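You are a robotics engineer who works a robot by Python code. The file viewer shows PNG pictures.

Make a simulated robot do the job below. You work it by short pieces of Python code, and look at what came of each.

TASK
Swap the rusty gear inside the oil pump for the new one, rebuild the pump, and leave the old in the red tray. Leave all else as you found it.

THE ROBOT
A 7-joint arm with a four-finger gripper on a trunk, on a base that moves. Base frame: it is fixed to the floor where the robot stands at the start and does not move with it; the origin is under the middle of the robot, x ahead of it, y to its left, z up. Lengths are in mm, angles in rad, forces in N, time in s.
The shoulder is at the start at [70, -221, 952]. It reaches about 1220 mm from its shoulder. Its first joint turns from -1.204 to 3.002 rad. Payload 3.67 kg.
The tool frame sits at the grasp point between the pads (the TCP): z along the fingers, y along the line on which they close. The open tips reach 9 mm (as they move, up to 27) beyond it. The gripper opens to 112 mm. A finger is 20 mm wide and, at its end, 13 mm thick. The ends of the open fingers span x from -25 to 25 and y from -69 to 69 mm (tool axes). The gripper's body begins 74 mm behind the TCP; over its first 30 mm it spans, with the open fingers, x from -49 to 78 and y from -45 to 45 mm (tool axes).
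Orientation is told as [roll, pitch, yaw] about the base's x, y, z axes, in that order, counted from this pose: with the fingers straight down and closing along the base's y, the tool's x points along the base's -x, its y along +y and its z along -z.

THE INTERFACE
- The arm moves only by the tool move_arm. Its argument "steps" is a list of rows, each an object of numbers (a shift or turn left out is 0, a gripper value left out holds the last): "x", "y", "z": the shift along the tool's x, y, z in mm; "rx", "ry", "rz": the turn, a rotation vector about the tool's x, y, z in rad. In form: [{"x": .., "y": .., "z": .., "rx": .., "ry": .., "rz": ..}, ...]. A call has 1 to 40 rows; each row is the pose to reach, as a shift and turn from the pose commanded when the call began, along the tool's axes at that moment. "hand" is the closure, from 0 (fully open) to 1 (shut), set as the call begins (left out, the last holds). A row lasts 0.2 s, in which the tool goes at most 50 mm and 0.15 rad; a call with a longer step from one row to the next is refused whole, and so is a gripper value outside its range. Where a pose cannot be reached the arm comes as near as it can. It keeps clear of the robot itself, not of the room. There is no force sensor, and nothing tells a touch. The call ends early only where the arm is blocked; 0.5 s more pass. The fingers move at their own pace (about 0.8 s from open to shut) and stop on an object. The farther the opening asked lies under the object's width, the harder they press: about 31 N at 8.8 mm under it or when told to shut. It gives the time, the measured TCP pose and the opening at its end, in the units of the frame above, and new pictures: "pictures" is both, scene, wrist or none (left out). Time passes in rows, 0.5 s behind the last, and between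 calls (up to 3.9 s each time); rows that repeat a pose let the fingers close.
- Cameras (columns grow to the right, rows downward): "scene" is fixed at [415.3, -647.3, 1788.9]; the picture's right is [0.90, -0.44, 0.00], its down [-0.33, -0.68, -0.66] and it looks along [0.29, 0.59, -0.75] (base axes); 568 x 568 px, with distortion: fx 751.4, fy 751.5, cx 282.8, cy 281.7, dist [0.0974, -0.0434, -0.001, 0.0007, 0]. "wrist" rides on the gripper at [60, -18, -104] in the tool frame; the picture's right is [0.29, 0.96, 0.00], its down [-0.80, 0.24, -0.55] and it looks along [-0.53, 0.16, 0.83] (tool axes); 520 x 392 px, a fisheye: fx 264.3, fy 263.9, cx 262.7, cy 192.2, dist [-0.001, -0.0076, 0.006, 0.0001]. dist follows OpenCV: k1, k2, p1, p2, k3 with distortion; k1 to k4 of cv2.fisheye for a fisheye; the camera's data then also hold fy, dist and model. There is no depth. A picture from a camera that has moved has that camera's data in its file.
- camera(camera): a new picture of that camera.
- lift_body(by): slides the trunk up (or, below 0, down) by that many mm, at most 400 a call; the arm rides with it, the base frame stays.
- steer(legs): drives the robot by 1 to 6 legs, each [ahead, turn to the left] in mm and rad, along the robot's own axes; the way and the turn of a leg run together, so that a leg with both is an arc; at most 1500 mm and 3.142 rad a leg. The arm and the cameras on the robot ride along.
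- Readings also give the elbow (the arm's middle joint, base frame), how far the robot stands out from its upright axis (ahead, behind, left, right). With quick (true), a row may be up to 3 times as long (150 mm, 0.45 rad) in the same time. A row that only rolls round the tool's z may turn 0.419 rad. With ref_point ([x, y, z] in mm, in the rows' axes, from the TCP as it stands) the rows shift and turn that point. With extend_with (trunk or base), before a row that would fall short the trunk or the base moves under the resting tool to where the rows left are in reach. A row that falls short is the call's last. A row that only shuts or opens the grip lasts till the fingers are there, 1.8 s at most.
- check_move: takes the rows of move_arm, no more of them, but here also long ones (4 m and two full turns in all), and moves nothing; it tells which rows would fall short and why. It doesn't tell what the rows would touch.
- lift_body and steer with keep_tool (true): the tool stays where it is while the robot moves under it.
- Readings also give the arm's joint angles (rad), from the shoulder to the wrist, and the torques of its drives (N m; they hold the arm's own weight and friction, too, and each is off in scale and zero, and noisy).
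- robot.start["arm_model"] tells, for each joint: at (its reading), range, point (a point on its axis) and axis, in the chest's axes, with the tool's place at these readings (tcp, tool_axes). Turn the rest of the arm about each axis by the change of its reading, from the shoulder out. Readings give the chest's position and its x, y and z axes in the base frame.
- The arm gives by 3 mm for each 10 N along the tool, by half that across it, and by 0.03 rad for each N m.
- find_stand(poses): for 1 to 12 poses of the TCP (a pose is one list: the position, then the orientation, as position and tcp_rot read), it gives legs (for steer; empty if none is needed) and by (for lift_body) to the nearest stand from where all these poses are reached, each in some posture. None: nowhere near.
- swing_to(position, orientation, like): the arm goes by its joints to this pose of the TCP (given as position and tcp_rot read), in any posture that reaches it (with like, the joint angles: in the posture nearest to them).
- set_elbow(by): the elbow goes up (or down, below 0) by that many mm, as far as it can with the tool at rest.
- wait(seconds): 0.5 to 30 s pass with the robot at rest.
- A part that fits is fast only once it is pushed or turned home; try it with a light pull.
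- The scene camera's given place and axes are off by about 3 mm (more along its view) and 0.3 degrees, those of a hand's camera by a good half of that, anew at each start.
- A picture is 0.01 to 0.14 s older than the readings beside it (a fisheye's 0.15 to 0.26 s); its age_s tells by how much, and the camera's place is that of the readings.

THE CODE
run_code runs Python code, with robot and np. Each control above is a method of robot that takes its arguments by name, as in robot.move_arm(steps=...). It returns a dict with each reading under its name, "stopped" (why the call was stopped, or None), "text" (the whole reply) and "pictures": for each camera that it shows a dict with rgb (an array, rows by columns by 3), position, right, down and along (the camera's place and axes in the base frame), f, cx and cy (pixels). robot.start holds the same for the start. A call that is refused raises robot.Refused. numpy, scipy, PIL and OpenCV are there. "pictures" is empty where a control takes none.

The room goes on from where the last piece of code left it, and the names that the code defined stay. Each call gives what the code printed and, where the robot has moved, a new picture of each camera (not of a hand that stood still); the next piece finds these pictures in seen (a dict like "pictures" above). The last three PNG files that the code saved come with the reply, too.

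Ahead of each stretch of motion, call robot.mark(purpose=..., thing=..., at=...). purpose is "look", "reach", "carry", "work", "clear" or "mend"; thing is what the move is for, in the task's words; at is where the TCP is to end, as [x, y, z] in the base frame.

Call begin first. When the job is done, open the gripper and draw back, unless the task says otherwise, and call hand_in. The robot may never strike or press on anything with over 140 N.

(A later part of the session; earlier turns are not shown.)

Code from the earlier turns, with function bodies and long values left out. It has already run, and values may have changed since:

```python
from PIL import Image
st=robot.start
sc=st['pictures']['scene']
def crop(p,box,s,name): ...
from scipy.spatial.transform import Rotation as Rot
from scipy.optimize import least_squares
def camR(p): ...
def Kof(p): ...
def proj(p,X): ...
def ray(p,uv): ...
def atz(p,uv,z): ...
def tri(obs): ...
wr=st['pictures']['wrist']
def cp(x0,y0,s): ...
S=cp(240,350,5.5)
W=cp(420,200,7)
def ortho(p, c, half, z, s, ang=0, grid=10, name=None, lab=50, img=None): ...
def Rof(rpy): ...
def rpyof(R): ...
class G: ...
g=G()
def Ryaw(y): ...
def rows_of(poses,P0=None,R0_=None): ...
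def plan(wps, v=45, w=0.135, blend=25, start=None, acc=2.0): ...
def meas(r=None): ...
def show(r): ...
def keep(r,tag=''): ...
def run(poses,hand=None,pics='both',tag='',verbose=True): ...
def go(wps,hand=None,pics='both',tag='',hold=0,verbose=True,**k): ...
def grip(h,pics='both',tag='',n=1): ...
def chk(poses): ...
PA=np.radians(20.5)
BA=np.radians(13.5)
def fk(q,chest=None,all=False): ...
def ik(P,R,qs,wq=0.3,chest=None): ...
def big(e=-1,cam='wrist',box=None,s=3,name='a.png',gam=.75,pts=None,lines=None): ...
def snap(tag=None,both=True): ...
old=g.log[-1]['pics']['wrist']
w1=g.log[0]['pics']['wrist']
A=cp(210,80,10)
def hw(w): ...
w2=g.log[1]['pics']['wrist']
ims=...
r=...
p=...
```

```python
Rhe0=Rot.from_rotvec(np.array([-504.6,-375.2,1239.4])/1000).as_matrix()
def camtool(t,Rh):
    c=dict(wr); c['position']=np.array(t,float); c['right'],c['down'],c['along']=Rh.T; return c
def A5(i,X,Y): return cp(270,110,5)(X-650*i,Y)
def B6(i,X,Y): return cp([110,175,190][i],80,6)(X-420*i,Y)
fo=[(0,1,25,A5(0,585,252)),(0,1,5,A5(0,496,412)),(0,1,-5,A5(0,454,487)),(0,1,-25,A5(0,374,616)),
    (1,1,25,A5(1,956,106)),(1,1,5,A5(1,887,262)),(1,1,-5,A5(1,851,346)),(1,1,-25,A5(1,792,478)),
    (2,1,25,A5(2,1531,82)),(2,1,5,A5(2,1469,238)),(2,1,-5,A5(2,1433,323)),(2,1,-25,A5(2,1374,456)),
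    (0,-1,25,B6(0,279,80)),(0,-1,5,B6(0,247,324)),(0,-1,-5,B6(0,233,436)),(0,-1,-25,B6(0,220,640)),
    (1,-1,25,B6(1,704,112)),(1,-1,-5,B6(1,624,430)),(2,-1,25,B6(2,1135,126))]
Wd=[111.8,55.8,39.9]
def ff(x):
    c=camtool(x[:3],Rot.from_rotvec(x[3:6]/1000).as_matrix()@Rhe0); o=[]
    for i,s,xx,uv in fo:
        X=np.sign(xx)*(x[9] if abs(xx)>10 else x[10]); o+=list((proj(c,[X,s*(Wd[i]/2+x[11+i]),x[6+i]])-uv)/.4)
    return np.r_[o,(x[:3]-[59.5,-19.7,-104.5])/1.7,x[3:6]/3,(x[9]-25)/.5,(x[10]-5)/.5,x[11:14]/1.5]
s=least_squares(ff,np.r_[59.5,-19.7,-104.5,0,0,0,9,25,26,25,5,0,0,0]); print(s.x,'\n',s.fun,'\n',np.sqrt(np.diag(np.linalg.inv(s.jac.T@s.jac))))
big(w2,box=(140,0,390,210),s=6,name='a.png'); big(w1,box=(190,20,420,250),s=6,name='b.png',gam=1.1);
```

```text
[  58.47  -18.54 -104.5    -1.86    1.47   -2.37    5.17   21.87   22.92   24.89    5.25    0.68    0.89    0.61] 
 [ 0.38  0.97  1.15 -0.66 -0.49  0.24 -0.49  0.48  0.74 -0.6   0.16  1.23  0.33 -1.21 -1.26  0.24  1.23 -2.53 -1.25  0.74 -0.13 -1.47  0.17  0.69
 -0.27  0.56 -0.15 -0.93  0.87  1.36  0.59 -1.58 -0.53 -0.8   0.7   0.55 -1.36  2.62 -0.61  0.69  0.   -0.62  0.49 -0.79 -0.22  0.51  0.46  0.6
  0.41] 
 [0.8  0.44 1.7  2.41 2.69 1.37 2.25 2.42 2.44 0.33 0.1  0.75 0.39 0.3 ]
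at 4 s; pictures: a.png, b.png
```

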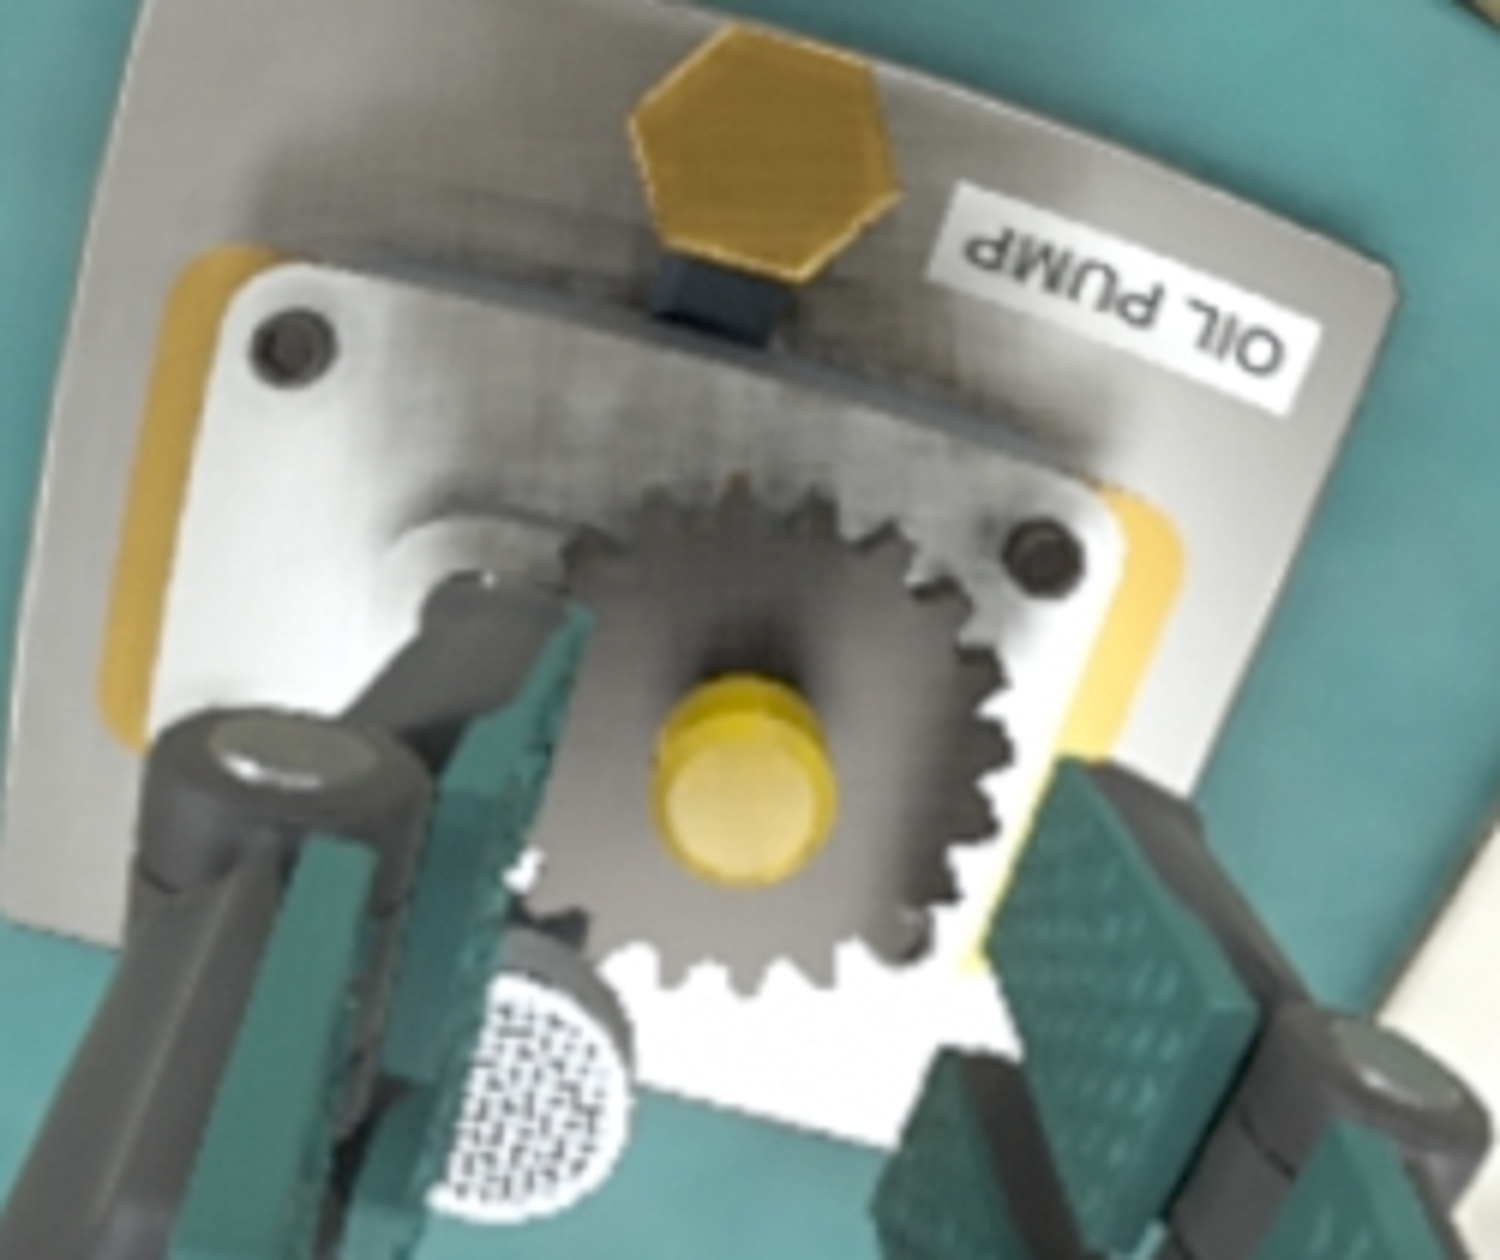

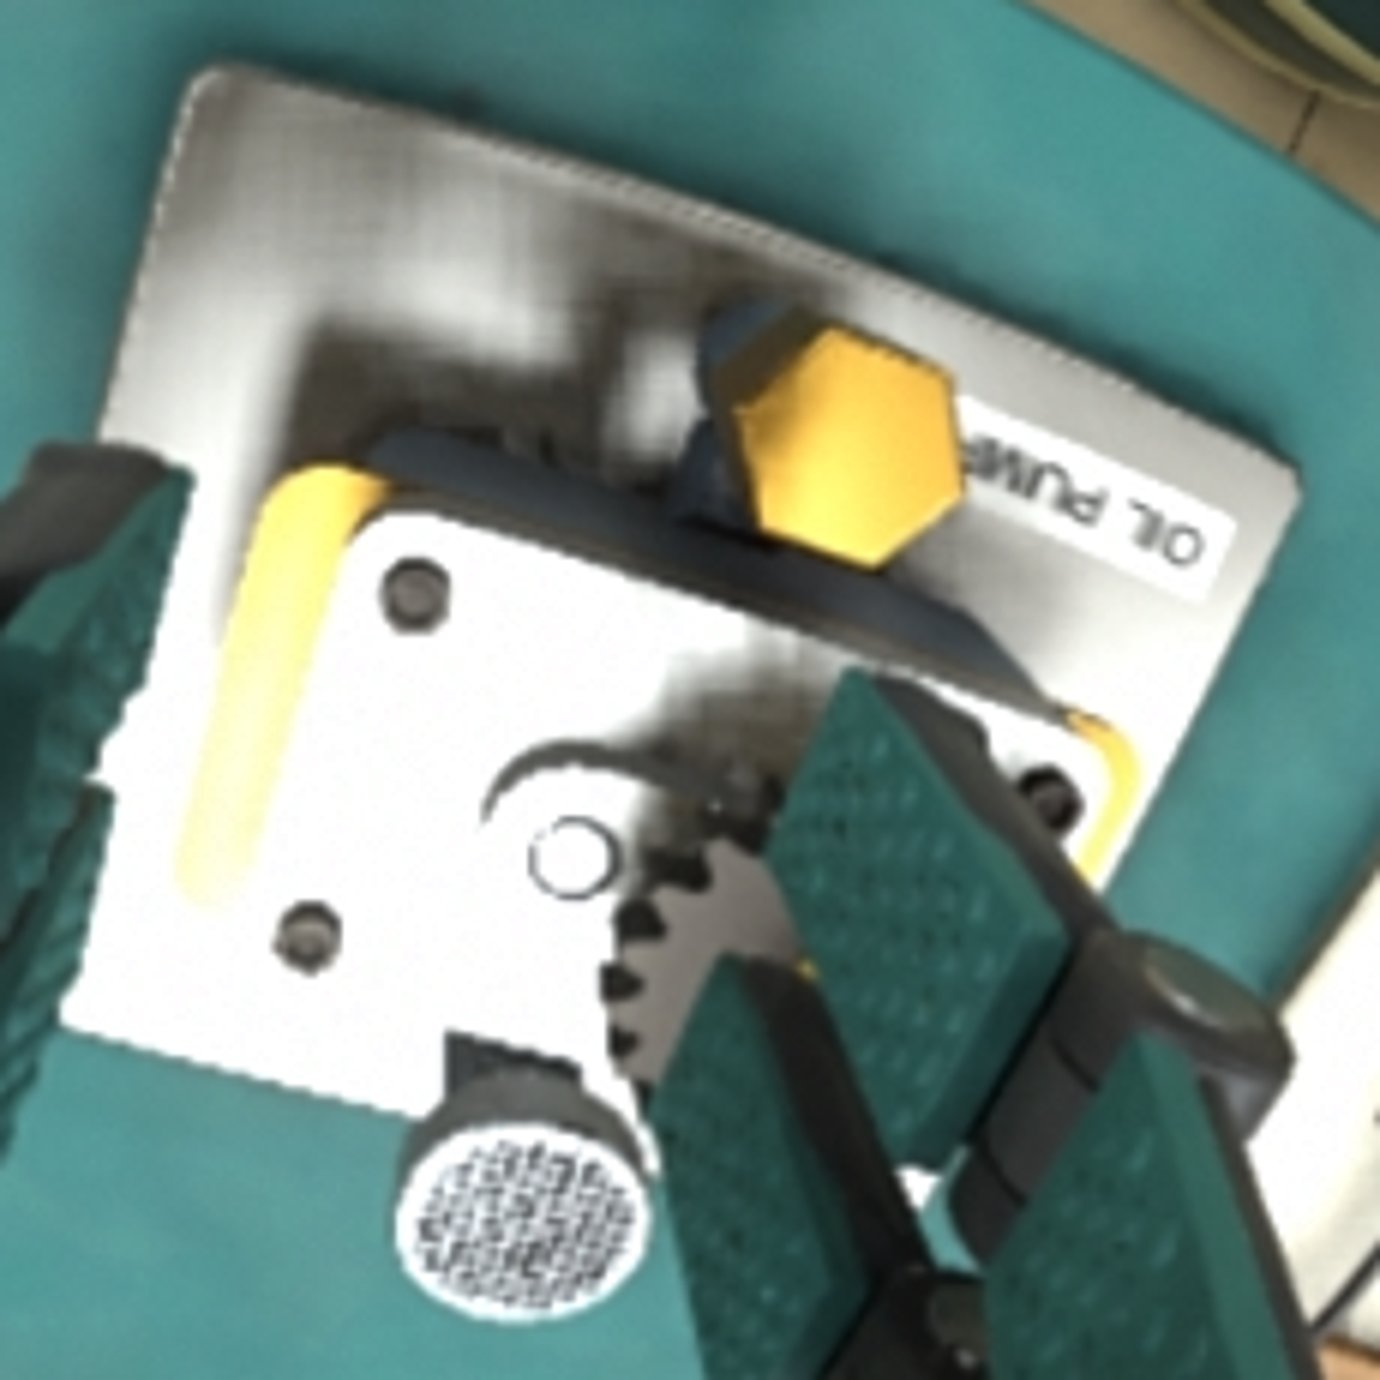

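```python
A=cp(140,0,6); B=cp(190,20,6); F=cp(0,0,3); C=cp(40,150,3.6); K=cp(220,290,12); N=cp(95,160,10)
obs={} # name -> list of (view,uv,sigma); view: 's' scene, 'st' start wrist, or log index
def ob(n,v,uv,s=.5): obs.setdefault(n,[]).append((v,np.array(uv,float),s))
for n,a,b,c in [('h1',(735,25),(832,326),(352,583+0)),('h2',(866,63),(950,372),None),('h3',(900,192),(966,492),None),('h4',(802,283),(874,567),None),('h5',(662,243),(755,522),None),('h6',(628,123),(737,404),None)]:
    ob(n,1,A(*a)); ob(n,0,B(*b))
for n,c in [('h1',(380,616)),('h2',(333,571)),('h3',(345,517)),('h4',(402,504)),('h5',(449,544)),('h6',(439,599))]: ob(n,'s',S(*c),.5)
ob('lab1',1,A(1322,325)); ob('lab1',0,B(1236,519)); ob('lab1','s',S(126,480))
ob('lab2',1,A(1286,416)); ob('lab2',0,B(1203,603)); ob('lab2','s',S(165,443))
ob('bNR',1,A(291,349));ob('bNR',0,B(414,599));ob('bNR','s',S(623,577));ob('bNR','st',W(344,563))
ob('bNL',1,A(1044,560));ob('bNL',0,B(1052,806),.8);ob('bNL','s',S(353,353));ob('bNL','st',W(564,495))
ob('bFR',0,B(307,943));ob('bFR','s',S(756,441));ob('bFR','st',W(259,683))
ob('cap',1,A(742,800));ob('cap','s',S(512,270));ob('cap','st',W(520,695),.8)
ob('idler',0,B(573,858));ob('idler','s',S(604,425));ob('idler','st',W(390,622))
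ob('plNL',1,A(1398,278));ob('plNL',0,B(1303,478));ob('plNL','s',S(68,490));ob('plNL','st',W(642,177))
ob('str',0,B(523,1221));ob('str','s',S(720,238));ob('str','st',W(303,728))
ob('matNR',1,F(1265,250));ob('matNR',0,F(1328,387));ob('matNR','s',C(668,925))
ob('keyend',1,F(1275,519));ob('keyend',0,F(1320,613));ob('keyend','s',K(268,724))
ob('hole1',1,F(1495,559));ob('hole1',0,F(1504,632));ob('hole1','s',C(463,580))
ob('hole2',1,F(1526,585));ob('hole2',0,F(1529,651));ob('hole2','s',C(411,528))
def rv(v): return Rot.from_rotvec(np.asarray(v)/1000).as_matrix()
def mkcam(base,t,Rc):
    c=dict(base); c['position']=np.array(t,float); c['right'],c['down'],c['along']=Rc.T; return c
def nominal(v):
    if v=='st': return np.array(st['position'],float),Rof([0,0,0])
    return g.log[v]['Pc'],g.log[v]['Rc']
def picof(v): return sc if v=='s' else wr if v=='st' else g.log[v]['pics']['wrist']
pts={}; cams={}; tcps={}; loose={}
def BAd(verbose=True,extra=None):
    names=[n for n in obs if len(obs[n])>1 or n in pts]; views=[]
    for n in names:
        for v,_,_ in obs[n]:
            if v!='s' and v not in views: views.append(v)
    for n in names:
        if n not in pts: pts[n]=tri([(cams.get(v,picof(v)),uv) for v,uv,_ in obs[n]])[0]
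    nv=len(views)
    def unpack(x):
        Rh=rv(x[3:6])@Rhe0; cs={'s':mkcam(sc,sc['position']+x[14:17],rv(x[17:20])@camR(sc).T)}; tc={}
        for i,v in enumerate(views):
            P,R=nominal(v); d=x[23+6*i:29+6*i]; R=rv(d[3:])@rv(x[20:23])@R; P=P+d[:3]; tc[v]=(P,R)
            cs[v]=mkcam(picof(v),P+R@x[:3],R@Rh)
        return cs,tc,dict(zip(names,x[23+6*nv:].reshape(-1,3)))
    def f(x):
        cs,tc,X=unpack(x); o=[ff(x[:14]),x[14:17]/3.5,x[17:20]/5,x[20:23]/4]
        for i,v in enumerate(views): d=x[23+6*i:29+6*i]; k=loose.get(v,1); o+=[d[:3]/.6/k,d[3:]/3/k]
        for v in cs:
            L=[(X[n],uv,s) for n in names for vv,uv,s in obs[n] if vv==v]
            if L: o.append(((proj(cs[v],np.array([l[0] for l in L]))-np.array([l[1] for l in L]))/np.array([l[2] for l in L])[:,None]).ravel())
        if extra: o.append(np.array(extra(X)))
        return np.concatenate(o)
    x0=np.r_[g.xf,np.zeros(9+6*nv),np.concatenate([pts[n] for n in names])]
    s=least_squares(f,x0,loss='soft_l1',f_scale=2); cs,tc,X=unpack(s.x); cams.update(cs); tcps.update(tc); pts.update(X)
    g.xf=s.x[:14]; g.the=s.x[:3]; g.Rhe=rv(s.x[3:6])@Rhe0; g.dR=rv(s.x[20:23]); sd=np.sqrt(np.diag(np.linalg.pinv(s.jac.T@s.jac)))
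    if verbose:
        print('he',s.x[:14],'\n sd',sd[:14],'\nscene',s.x[14:20],'dR',s.x[20:23])
        for i,v in enumerate(views): print(v,s.x[23+6*i:29+6*i])
        for k,n in enumerate(names): print(n,X[n],'sd',sd[23+6*nv+3*k:][:3],' '.join('%s:%.1f'%(v,np.linalg.norm(proj(cs[v],X[n])-uv)) for v,uv,_ in obs[n]))
g.xf=s.x.copy(); BAd()
```

```text
he [  58.42  -18.4  -104.3    -1.09    1.53   -2.04    5.33   22.     23.07   24.86    5.24    0.65    0.86    0.57] 
 sd [0.82 0.43 1.66 2.34 2.72 1.41 2.23 2.41 2.43 0.34 0.11 0.77 0.41 0.31] 
scene [-1.59 -2.84  0.87  0.58  3.23 -0.62] dR [-1.42 -0.91  1.1 ]
1 [-0.02  0.05 -0.24 -1.58 -1.26  0.  ]
0 [ 0.07 -0.13  0.18 -0.23  0.44  0.2 ]
st [-0.    0.16  0.03  0.99  0.28  0.41]
h1 [ 657.5  -224.69  851.51] sd [0.92 0.81 2.38] 1:0.4 0:0.3 s:0.3
h2 [ 652.19 -210.45  854.33] sd [0.91 0.82 2.39] 1:0.1 0:0.2 s:0.3
h3 [ 661.91 -198.05  853.85] sd [0.91 0.86 2.45] 1:0.1 0:0.1 s:0.1
h4 [ 677.26 -199.75  851.9 ] sd [0.92 0.86 2.5 ] 1:0.1 0:0.2 s:0.2
h5 [ 682.98 -215.23  851.29] sd [0.93 0.82 2.45] 1:0.0 0:0.2 s:0.4
h6 [ 673.39 -227.02  850.89] sd [0.93 0.81 2.42] 1:0.5 0:0.5 s:0.1
lab1 [ 629.39 -132.94  794.99] sd [1.09 1.3  3.04] 1:0.2 0:0.1 s:0.4
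lab2 [ 644.33 -127.11  795.49] sd [1.09 1.38 3.27] 1:0.2 0:0.6 s:0.8
bNR [ 716.97 -243.16  854.41] sd [0.97 0.79 2.21] 1:0.1 0:0.1 s:0.5 st:0.0
bNL [ 685.07 -157.19  854.51] sd [0.96 1.01 2.52] 1:0.2 0:0.3 s:0.0 st:0.4
bFR [ 765.8  -224.98  854.45] sd [1.27 1.   2.55] 0:0.0 s:0.1 st:0.1
cap [ 719.24 -176.13  896.92] sd [1.11 0.98 2.81] 1:0.1 s:0.3 st:0.5
idler [ 730.47 -207.21  862.04] sd [1.14 1.08 2.64] 0:0.1 s:0.3 st:0.2
plNL [ 614.23 -128.17  793.38] sd [1.09 1.2  2.63] 1:0.2 0:0.4 s:0.4 st:0.5
str [ 789.34 -167.24  851.08] sd [1.56 1.51 2.94] 0:0.4 s:0.2 st:0.8
matNR [600.15 -61.53 791.51] sd [1.17 1.75 3.29] 1:0.4 0:0.8 s:1.3
keyend [664.21  17.75 805.24] sd [1.25 2.7  3.65] 1:0.1 0:0.1 s:0.3
hole1 [585.5  142.07 810.03] sd [1.43 3.06 3.56] 1:0.2 0:0.1 s:0.2
hole2 [574.17 181.61 810.47] sd [1.51 3.31 3.66] 1:0.1 0:0.1 s:0.0
at 4 s; pictures: none, as the robot has not moved
```

```python
robot.mark(purpose='reach',thing='yellow cap of the oil pump',at=[719.2,-176.1,908])
r=go([([719.2,-176.1,924],None,15),([719.2,-176.1,908],None,10)],hand=hw(34),pics='wrist',tag='at cap',hold=0)
r=grip(1,tag='cap gripped')
big(box=(160,60,380,260),s=5);
```

```text
[2] at cap t 5.5 P [ 719.4 -177.2  906.9] err [ 0.2 -1.1 -1.1] rerr(mrad) [-2.81 -1.05 -3.79] w 34.0 stop None 
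   q [2.7, -0.138, -0.031, 1.813, 0.173, -0.894, -0.433] tau [40.17, 2.35, -4.97, -15.25, 0.0, 0.24, 0.03] chest z 952.4
[3] cap gripped t 6.3 P [ 719.4 -177.2  906.7] err [ 0.2 -1.1 -1.3] rerr(mrad) [-5.38  0.13 -3.79] w 14.2 stop None 
   q [2.7, -0.14, -0.031, 1.813, 0.173, -0.892, -0.431] tau [41.56, 2.02, -3.7, -15.47, 0.48, -0.05, 0.12] chest z 952.3
at 6 s; pictures: scene, wrist, a.png
```

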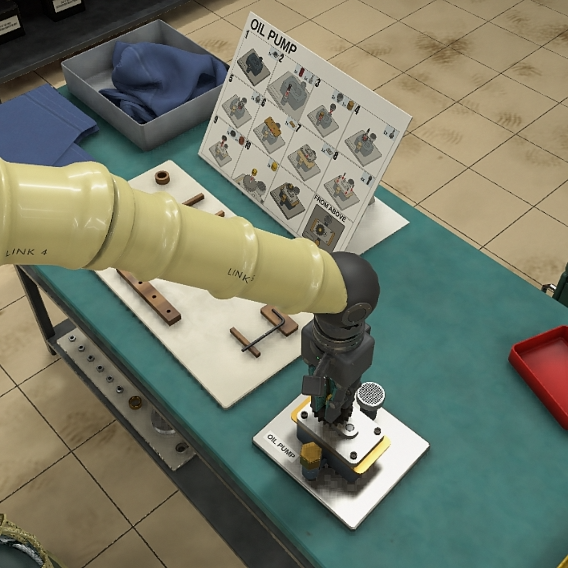

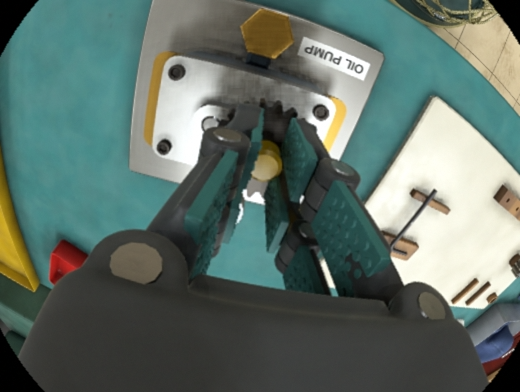

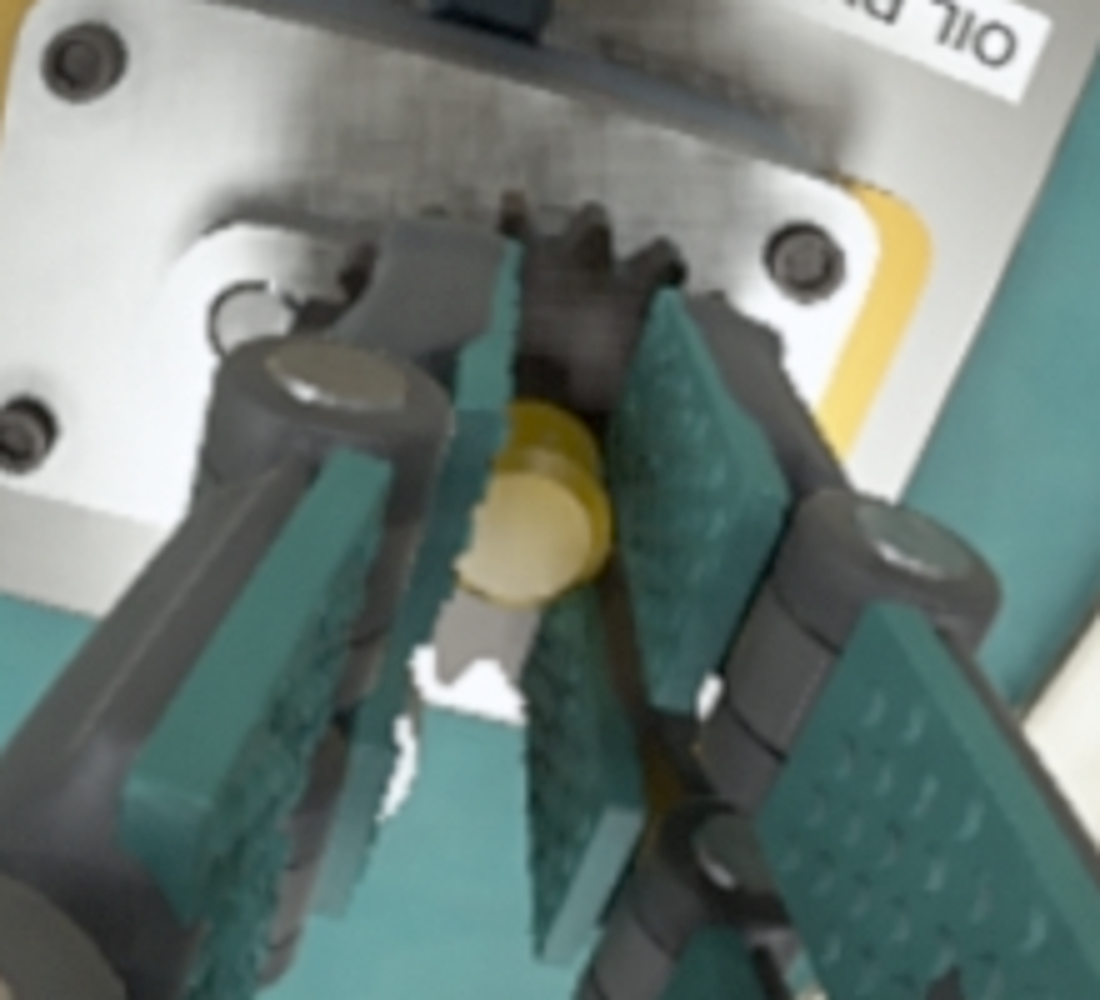

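```python
robot.mark(purpose='work',thing='yellow cap of the oil pump',at=[719.2,-176.1,914])
def up(d): return g.P+[0,0,d]
r=go([(up(6),None,3)],tag='pull cap',acc=1)
def sbs(es,box,s=4,name='a.png',cam='wrist',gam=.75): Image.fromarray(np.hstack([big(e,cam,box,s,None,gam) for e in es])).save(name)
sbs([3,4],(160,30,380,230))
```

```text
[4] pull cap t 7.3 P [ 720.8 -178.   914.7] err [ 1.6 -1.9  0.7] rerr(mrad) [-2.81 -1.05 -3.79] w 14.2 stop None 
   q [2.705, -0.138, -0.031, 1.806, 0.171, -0.906, -0.431] tau [39.65, 2.93, -5.18, -15.41, 0.17, 0.19, 0.26] chest z 952.4
at 7 s; pictures: scene, wrist, a.png
```

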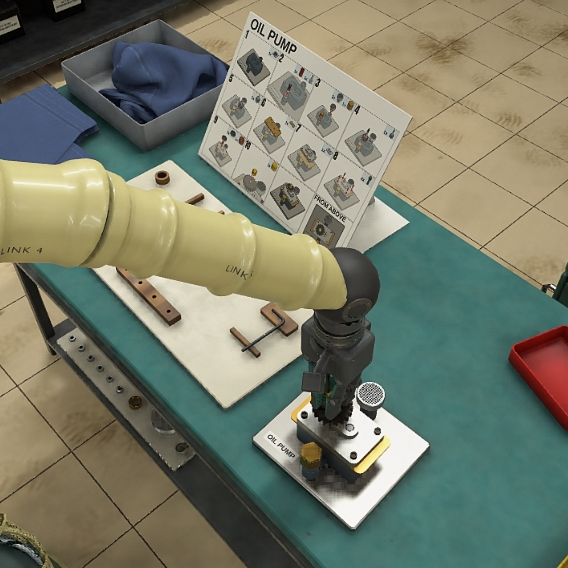

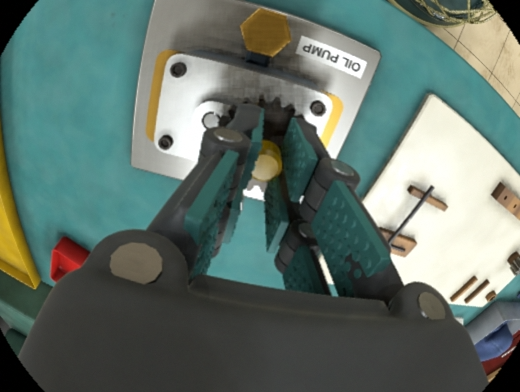

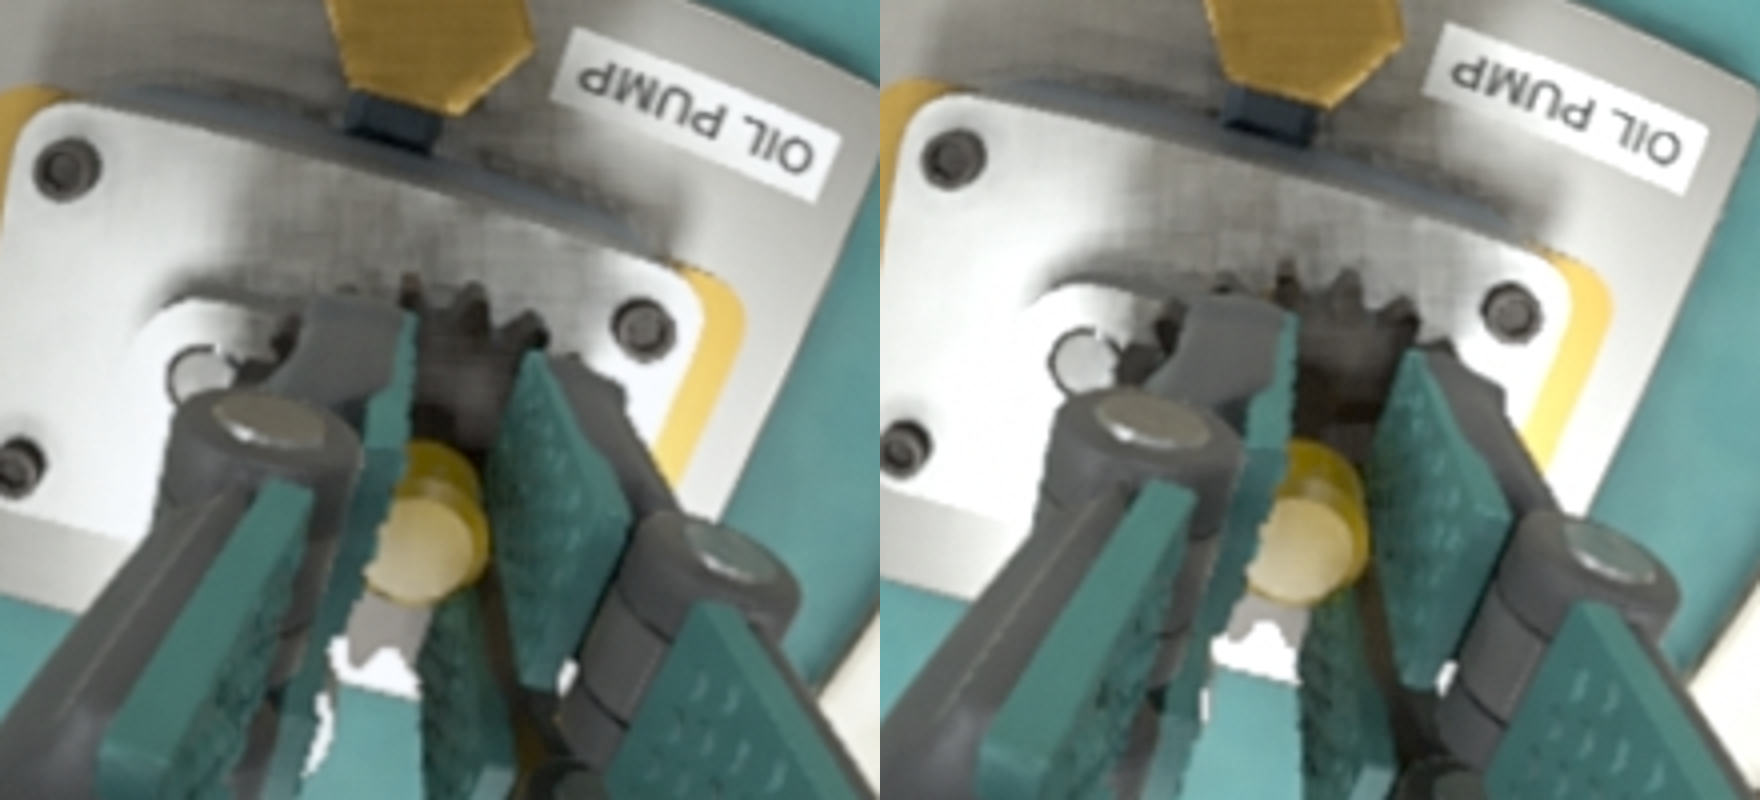

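```python
robot.mark(purpose='carry',thing='yellow cap of the oil pump',at=[660,135,818])
r=go([([719.2,-176.1,945],None,15),([680,20,925],Ryaw(BA)),([660,135,880],Ryaw(BA)),([660,135,842],Ryaw(BA),25)],tag='cap over mat',blend=30)
snap(); big(); big(cam='scene',box=(270,360,410,500),s=8,name='b.png');
```

```text
[5] cap over mat t 10.3 P [660.9 134.5 844.2] err [ 0.9 -0.5  2.2] rerr(mrad) [ 2.18 -0.5   3.38] w 14.2 stop None 
   q [2.587, -0.206, 0.538, 1.747, -0.164, -0.824, 0.435] tau [39.73, 13.91, -0.77, -15.39, 0.31, 0.02, 0.05] chest z 950.6
at 10 s; pictures: scene, wrist, a.png, b.png
```

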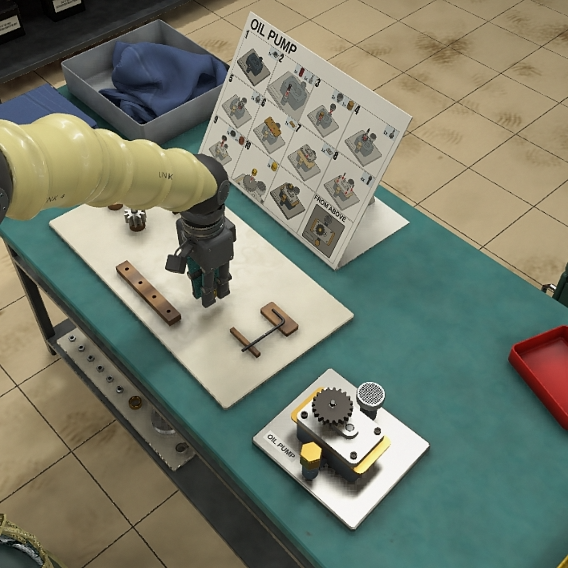

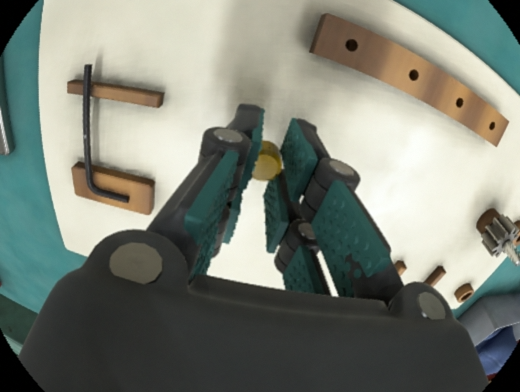

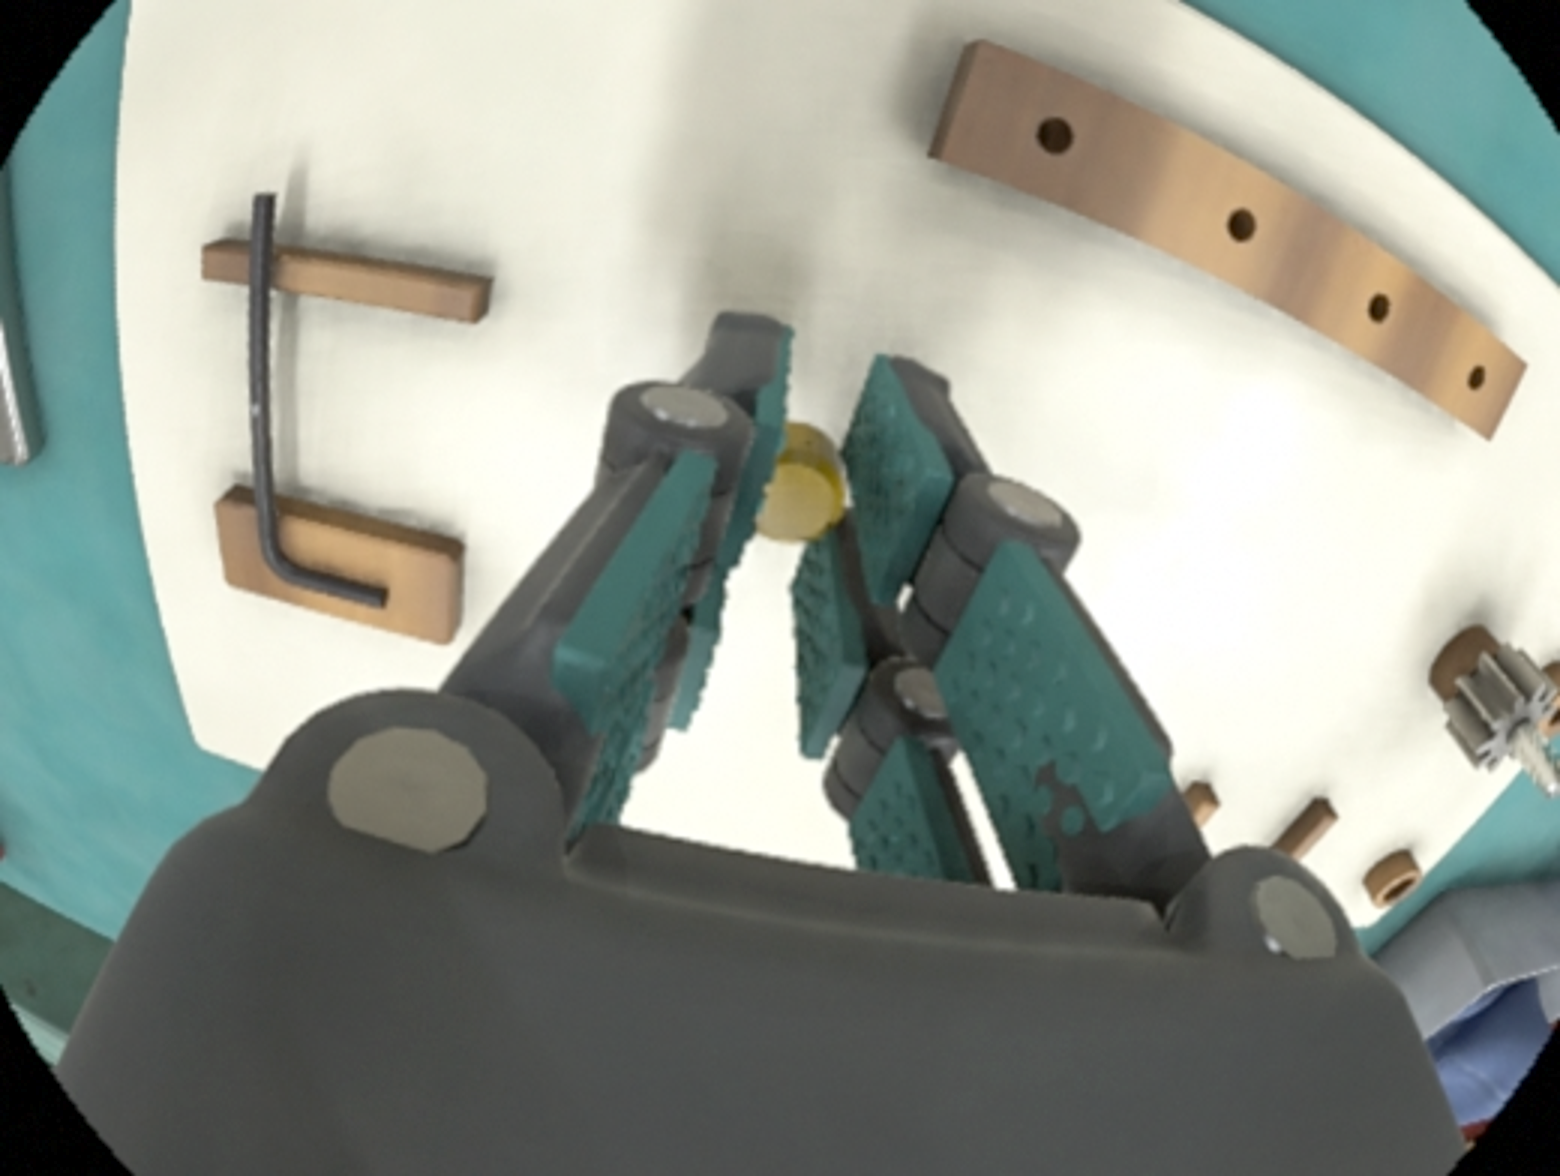

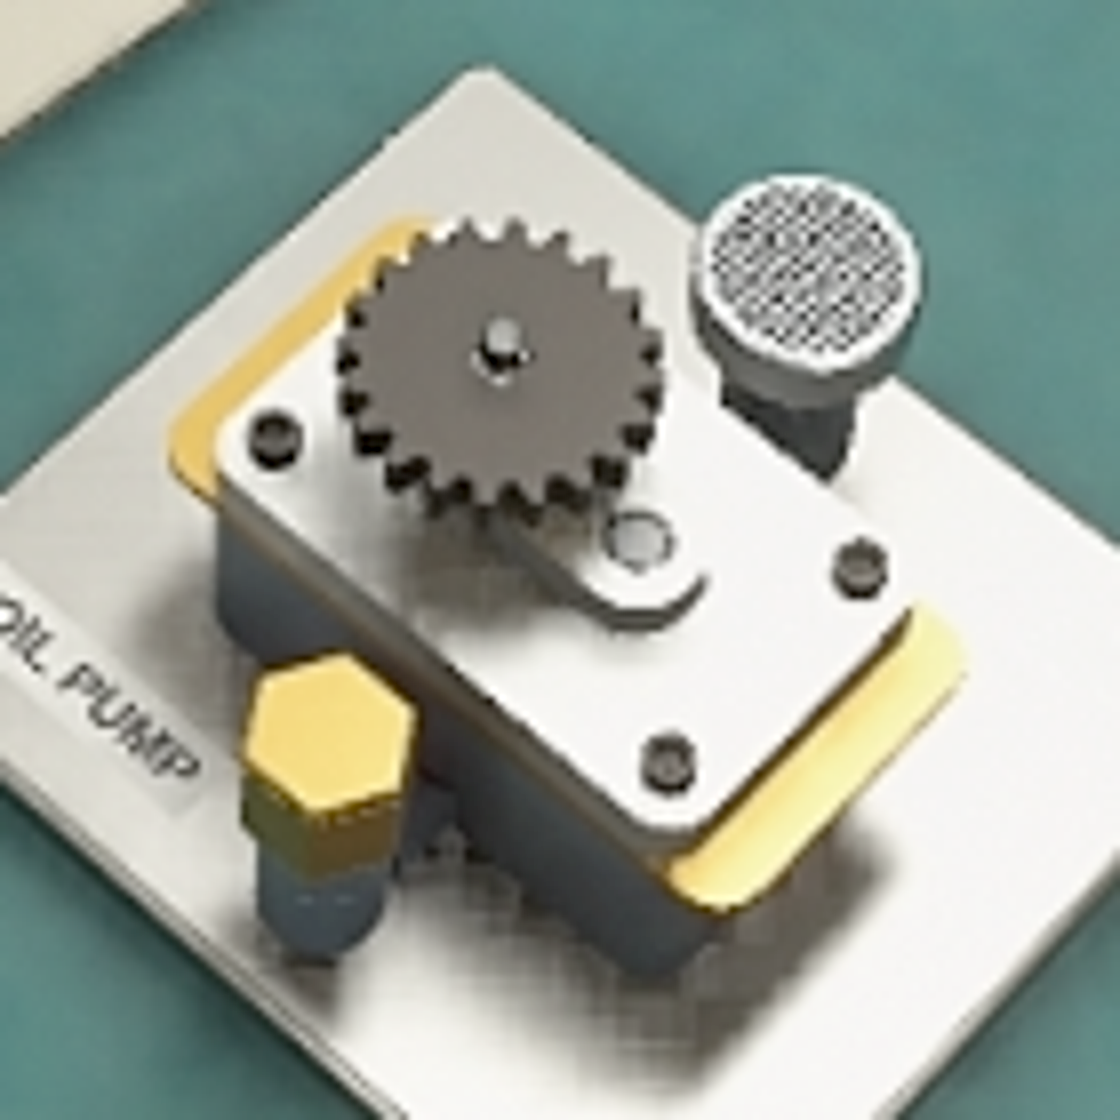

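```python
def centroid(v,uv,rad=5,dark=True,it=3):
    p=picof(v) if not isinstance(v,dict) else v; im=p['rgb'].astype(float).mean(2); uv=np.array(uv,float)
    for k in range(it):
        x0,y0=int(round(uv[0])),int(round(uv[1])); n=int(rad+3)
        yy,xx=np.mgrid[y0-n:y0+n+1,x0-n:x0+n+1]; a=im[np.clip(yy,0,im.shape[0]-1),np.clip(xx,0,im.shape[1]-1)]; d=np.hypot(xx-uv[0],yy-uv[1])
        ring=(d>rad)&(d<rad+2); M=np.c_[np.ones(ring.sum()),xx[ring]-x0,yy[ring]-y0]; c=np.linalg.lstsq(M,a[ring],rcond=None)[0]; bg=c[0]+c[1]*(xx-x0)+c[2]*(yy-y0)
        w=(1-a/bg) if dark else (a/bg-1); m=w[d<=rad].max(); w=np.clip((w-.15*m)/(.45*m),0,1)*(d<=rad)
        uv=np.array([(w*xx).sum(),(w*yy).sum()])/w.sum()
    return uv
for n,a,b,rad in [('hole1',(1054,135),(463,580),9),('hole2',(1241,225),(411,528),8),('hole3',(1379,308),(361,477),7),('hole4',(1476,377),(312,428),6)]:
    obs[n]=[o for o in obs.get(n,[]) if o[0]!='s']
    ob(n,5,centroid(5,F(*a),rad),.3); ob(n,'s',centroid('s',C(*b),3.3),.3)
ob('keyend',5,F(265,194)); ob('keyshort',5,F(386,598)); ob('keyshort','s',K(632,238))
ob('matFR',5,F(197,748),.8); ob('matFR','s',C(1130,594),.8)
ob('blkA',5,F(983,40),.7);ob('blkA','s',C(468,619),.8)
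ob('blkC',5,F(1526,366),.7);ob('blkC','s',C(273,420),.7)
ob('blkD',5,F(1490,440),.7);ob('blkD','s',C(313,397),.7)
ob('ringB',5,F(1398,886),.8);ob('ringB','s',N(669,152),.5)
for n,a,b in[('bNR',(176.5,72),8),('bNL',(321,112.5),8)]: ob(n,3,centroid(3,a,10),.7)
ob('lab1',3,cp(160,30,4)(841,136));ob('lab2',3,cp(160,30,4)(816,203));ob('h3',3,cp(160,30,4)(537,44));ob('h4',3,cp(160,30,4)(457,116));ob('h5',3,cp(160,30,4)(352,88))
ob('matNR',3,(435,96),.8)
BAd()
```

```text
he [  58.32  -18.3  -104.24   -0.4     2.47   -1.9     5.45   22.15   23.23   24.85    5.24    0.64    0.87    0.57] 
 sd [0.82 0.42 1.64 2.26 2.8  1.38 2.23 2.41 2.43 0.33 0.11 0.76 0.4  0.31] 
scene [-2.2  -2.83  1.07 -0.68  2.16  0.78] dR [-4.17 -1.05  1.81]
1 [-0.14 -0.16 -0.43 -3.22 -1.05 -0.82]
0 [-0.06 -0.31  0.15 -1.51  0.48 -0.34]
3 [ 0.06  0.27 -0.33 -1.22 -1.43 -0.4 ]
st [ 0.06  0.18  0.17  2.71 -0.3  -0.17]
5 [0.14 0.1  0.41 0.95 1.73 3.05]
h1 [ 657.31 -225.33  851.27] sd [0.86 0.7  2.23] 1:0.4 0:0.3 s:0.4
h2 [ 652.   -211.07  854.01] sd [0.85 0.7  2.23] 1:0.1 0:0.2 s:0.2
h3 [ 661.58 -198.72  853.66] sd [0.82 0.69 2.24] 1:0.2 0:0.3 s:0.1 3:0.4
h4 [ 677.12 -200.6   852.  ] sd [0.83 0.69 2.3 ] 1:0.3 0:0.3 s:0.3 3:0.4
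h5 [ 682.97 -215.69  850.6 ] sd [0.85 0.67 2.24] 1:0.3 0:0.2 s:0.4 3:0.4
h6 [ 673.21 -227.67  850.67] sd [0.87 0.7  2.28] 1:0.5 0:0.5 s:0.1
lab1 [ 629.17 -133.75  794.34] sd [0.95 1.05 2.67] 1:0.2 0:0.1 s:0.4 3:0.1
lab2 [ 644.05 -127.95  794.91] sd [0.93 1.14 2.86] 1:0.3 0:0.5 s:0.7 3:0.2
bNR [ 716.84 -243.83  854.19] sd [0.9  0.67 2.06] 1:0.1 0:0.2 s:0.4 st:0.2 3:0.2
bNL [ 684.91 -157.82  853.87] sd [0.84 0.87 2.34] 1:0.2 0:0.4 s:0.1 st:0.3 3:0.3
bFR [ 765.79 -225.45  853.87] sd [1.19 0.93 2.44] 0:0.1 s:0.2 st:0.1
cap [ 719.24 -176.41  896.11] sd [1.02 0.89 2.65] 1:0.1 s:0.2 st:0.4
idler [ 730.43 -207.63  861.35] sd [1.07 1.01 2.52] 0:0.1 s:0.3 st:0.2
plNL [ 614.03 -129.07  792.82] sd [0.95 1.   2.35] 1:0.2 0:0.4 s:0.3 st:0.4
str [ 789.33 -167.64  850.29] sd [1.47 1.42 2.82] 0:0.5 s:0.3 st:0.8
matNR [599.85 -62.32 790.83] sd [0.99 1.4  2.73] 1:0.3 0:1.0 s:1.3 3:0.8
keyend [663.38  15.68 805.1 ] sd [0.9  0.85 1.85] 1:0.7 0:0.6 s:0.3 5:0.6
hole1 [584.97 143.48 806.4 ] sd [0.91 0.89 2.13] 1:0.2 0:0.3 5:0.0 s:0.3
hole2 [574.13 184.02 806.09] sd [0.96 1.17 2.3 ] 1:0.6 0:0.4 5:0.2 s:0.1
hole3 [563.57 224.12 806.35] sd [1.05 1.64 2.51] 5:0.0 s:0.1
hole4 [552.65 265.18 805.51] sd [1.09 1.86 2.47] 5:0.0 s:0.1
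keyshort [743.45  70.99 804.37] sd [1.21 0.85 2.07] 5:0.1 s:0.2
matFR [866.4    9.38 793.36] sd [1.74 1.26 2.46] 5:0.5 s:0.7
blkA [577.78 123.99 803.77] sd [1.07 0.96 3.  ] 5:0.3 s:1.4
blkC [537.32 279.22 805.36] sd [1.39 2.84 3.08] 5:0.0 s:0.1
blkD [559.37 284.28 806.16] sd [1.3 3.4 3.4] 5:0.0 s:0.0
ringB [694.17 477.02 801.73] sd [1.87 4.8  3.9 ] 5:0.2 s:0.1
at 10 s; pictures: none, as the robot has not moved
```

```python
r=go([([660,135,824],None,12),([660,135,818],None,4)],tag='cap down')
sbs([5,6],(160,30,380,230))
```

```text
[6] cap down t 11.4 P [660.3 133.7 817.9] err [ 0.3 -1.3 -0.1] rerr(mrad) [ 2.18 -0.5   3.38] w 14.2 stop None 
   q [2.56, -0.22, 0.527, 1.758, -0.166, -0.784, 0.436] tau [41.52, 15.28, 0.73, -15.46, 0.13, 0.02, 0.2] chest z 950.6
at 11 s; pictures: scene, wrist, a.png
```

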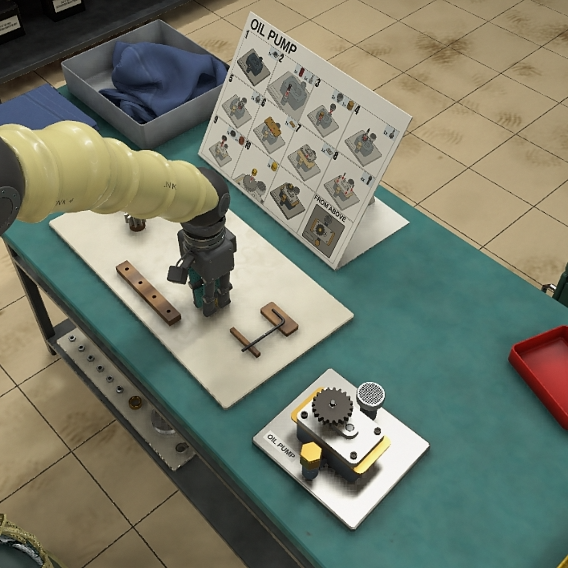

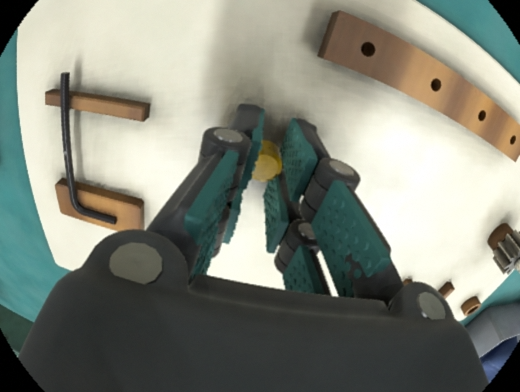

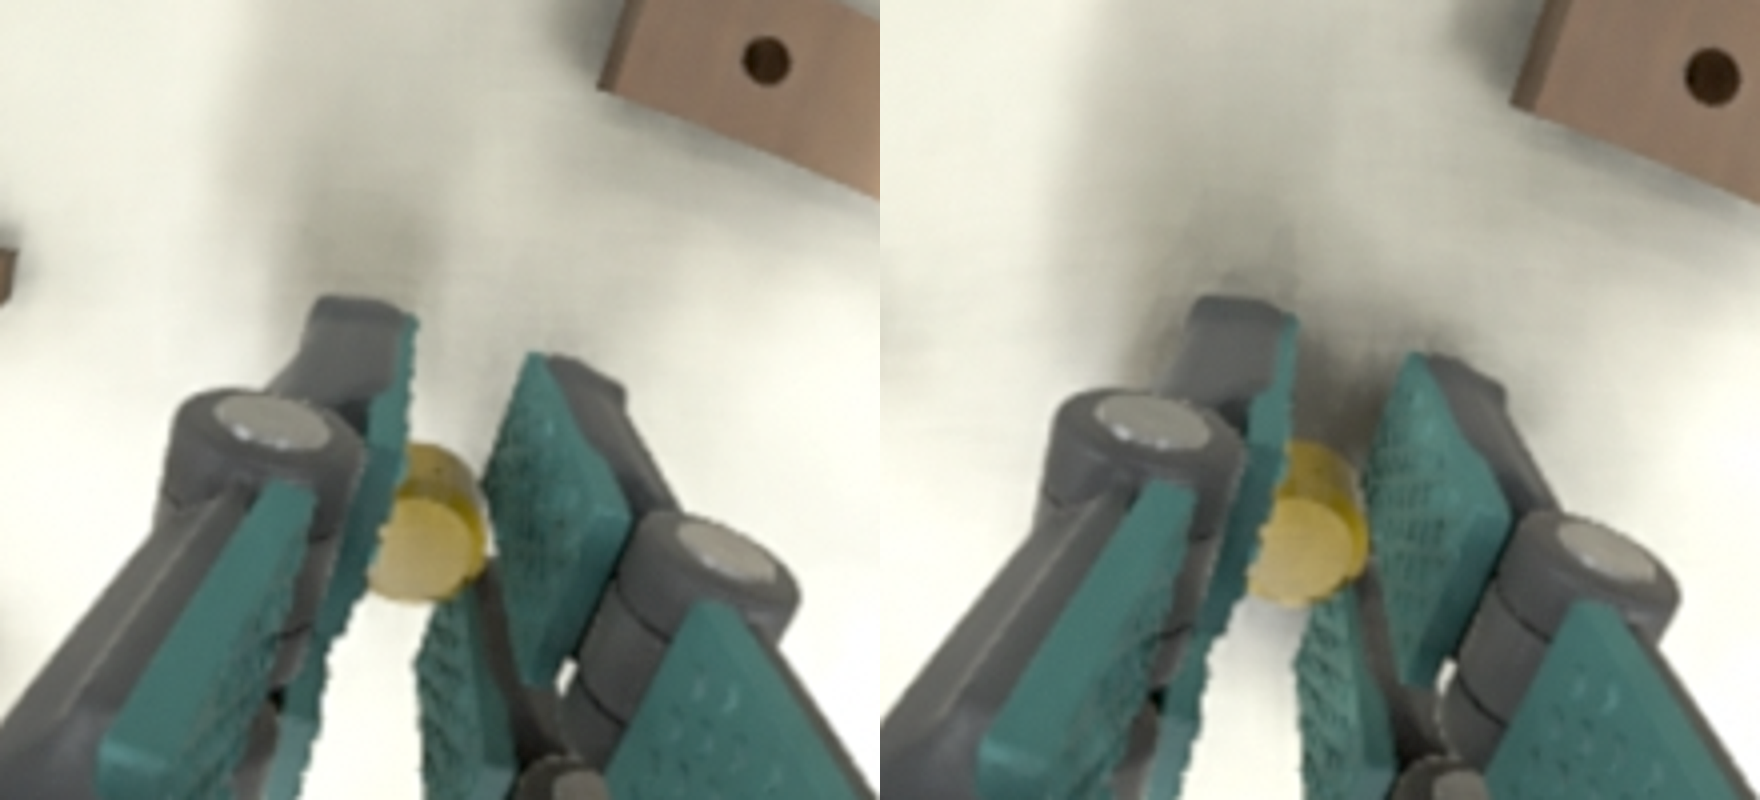

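```python
r=go([([660,135,816],None,3)],tag='cap down2',acc=1,pics='wrist')
sbs([6,7],(160,30,380,230))
for e in (5,6,7): print(centroid(e,F(1054,135) if e==5 else (368,49),10),centroid(e,F(1241,225) if e==5 else (436,85),9))
```

```text
[7] cap down2 t 12.2 P [660.3 133.8 816.1] err [ 0.3 -1.2  0.1] rerr(mrad) [ 2.18 -0.5   3.38] w 14.2 stop None 
   q [2.559, -0.222, 0.527, 1.759, -0.166, -0.78, 0.436] tau [38.97, 14.0, 0.12, -14.04, 0.01, 0.14, 0.06] chest z 950.6
[351.16  44.79] [413.32  74.69]
[367.59  48.82] [435.5   84.45]
[368.88  48.58] [437.91  85.17]
at 12 s; pictures: scene, wrist, a.png
```

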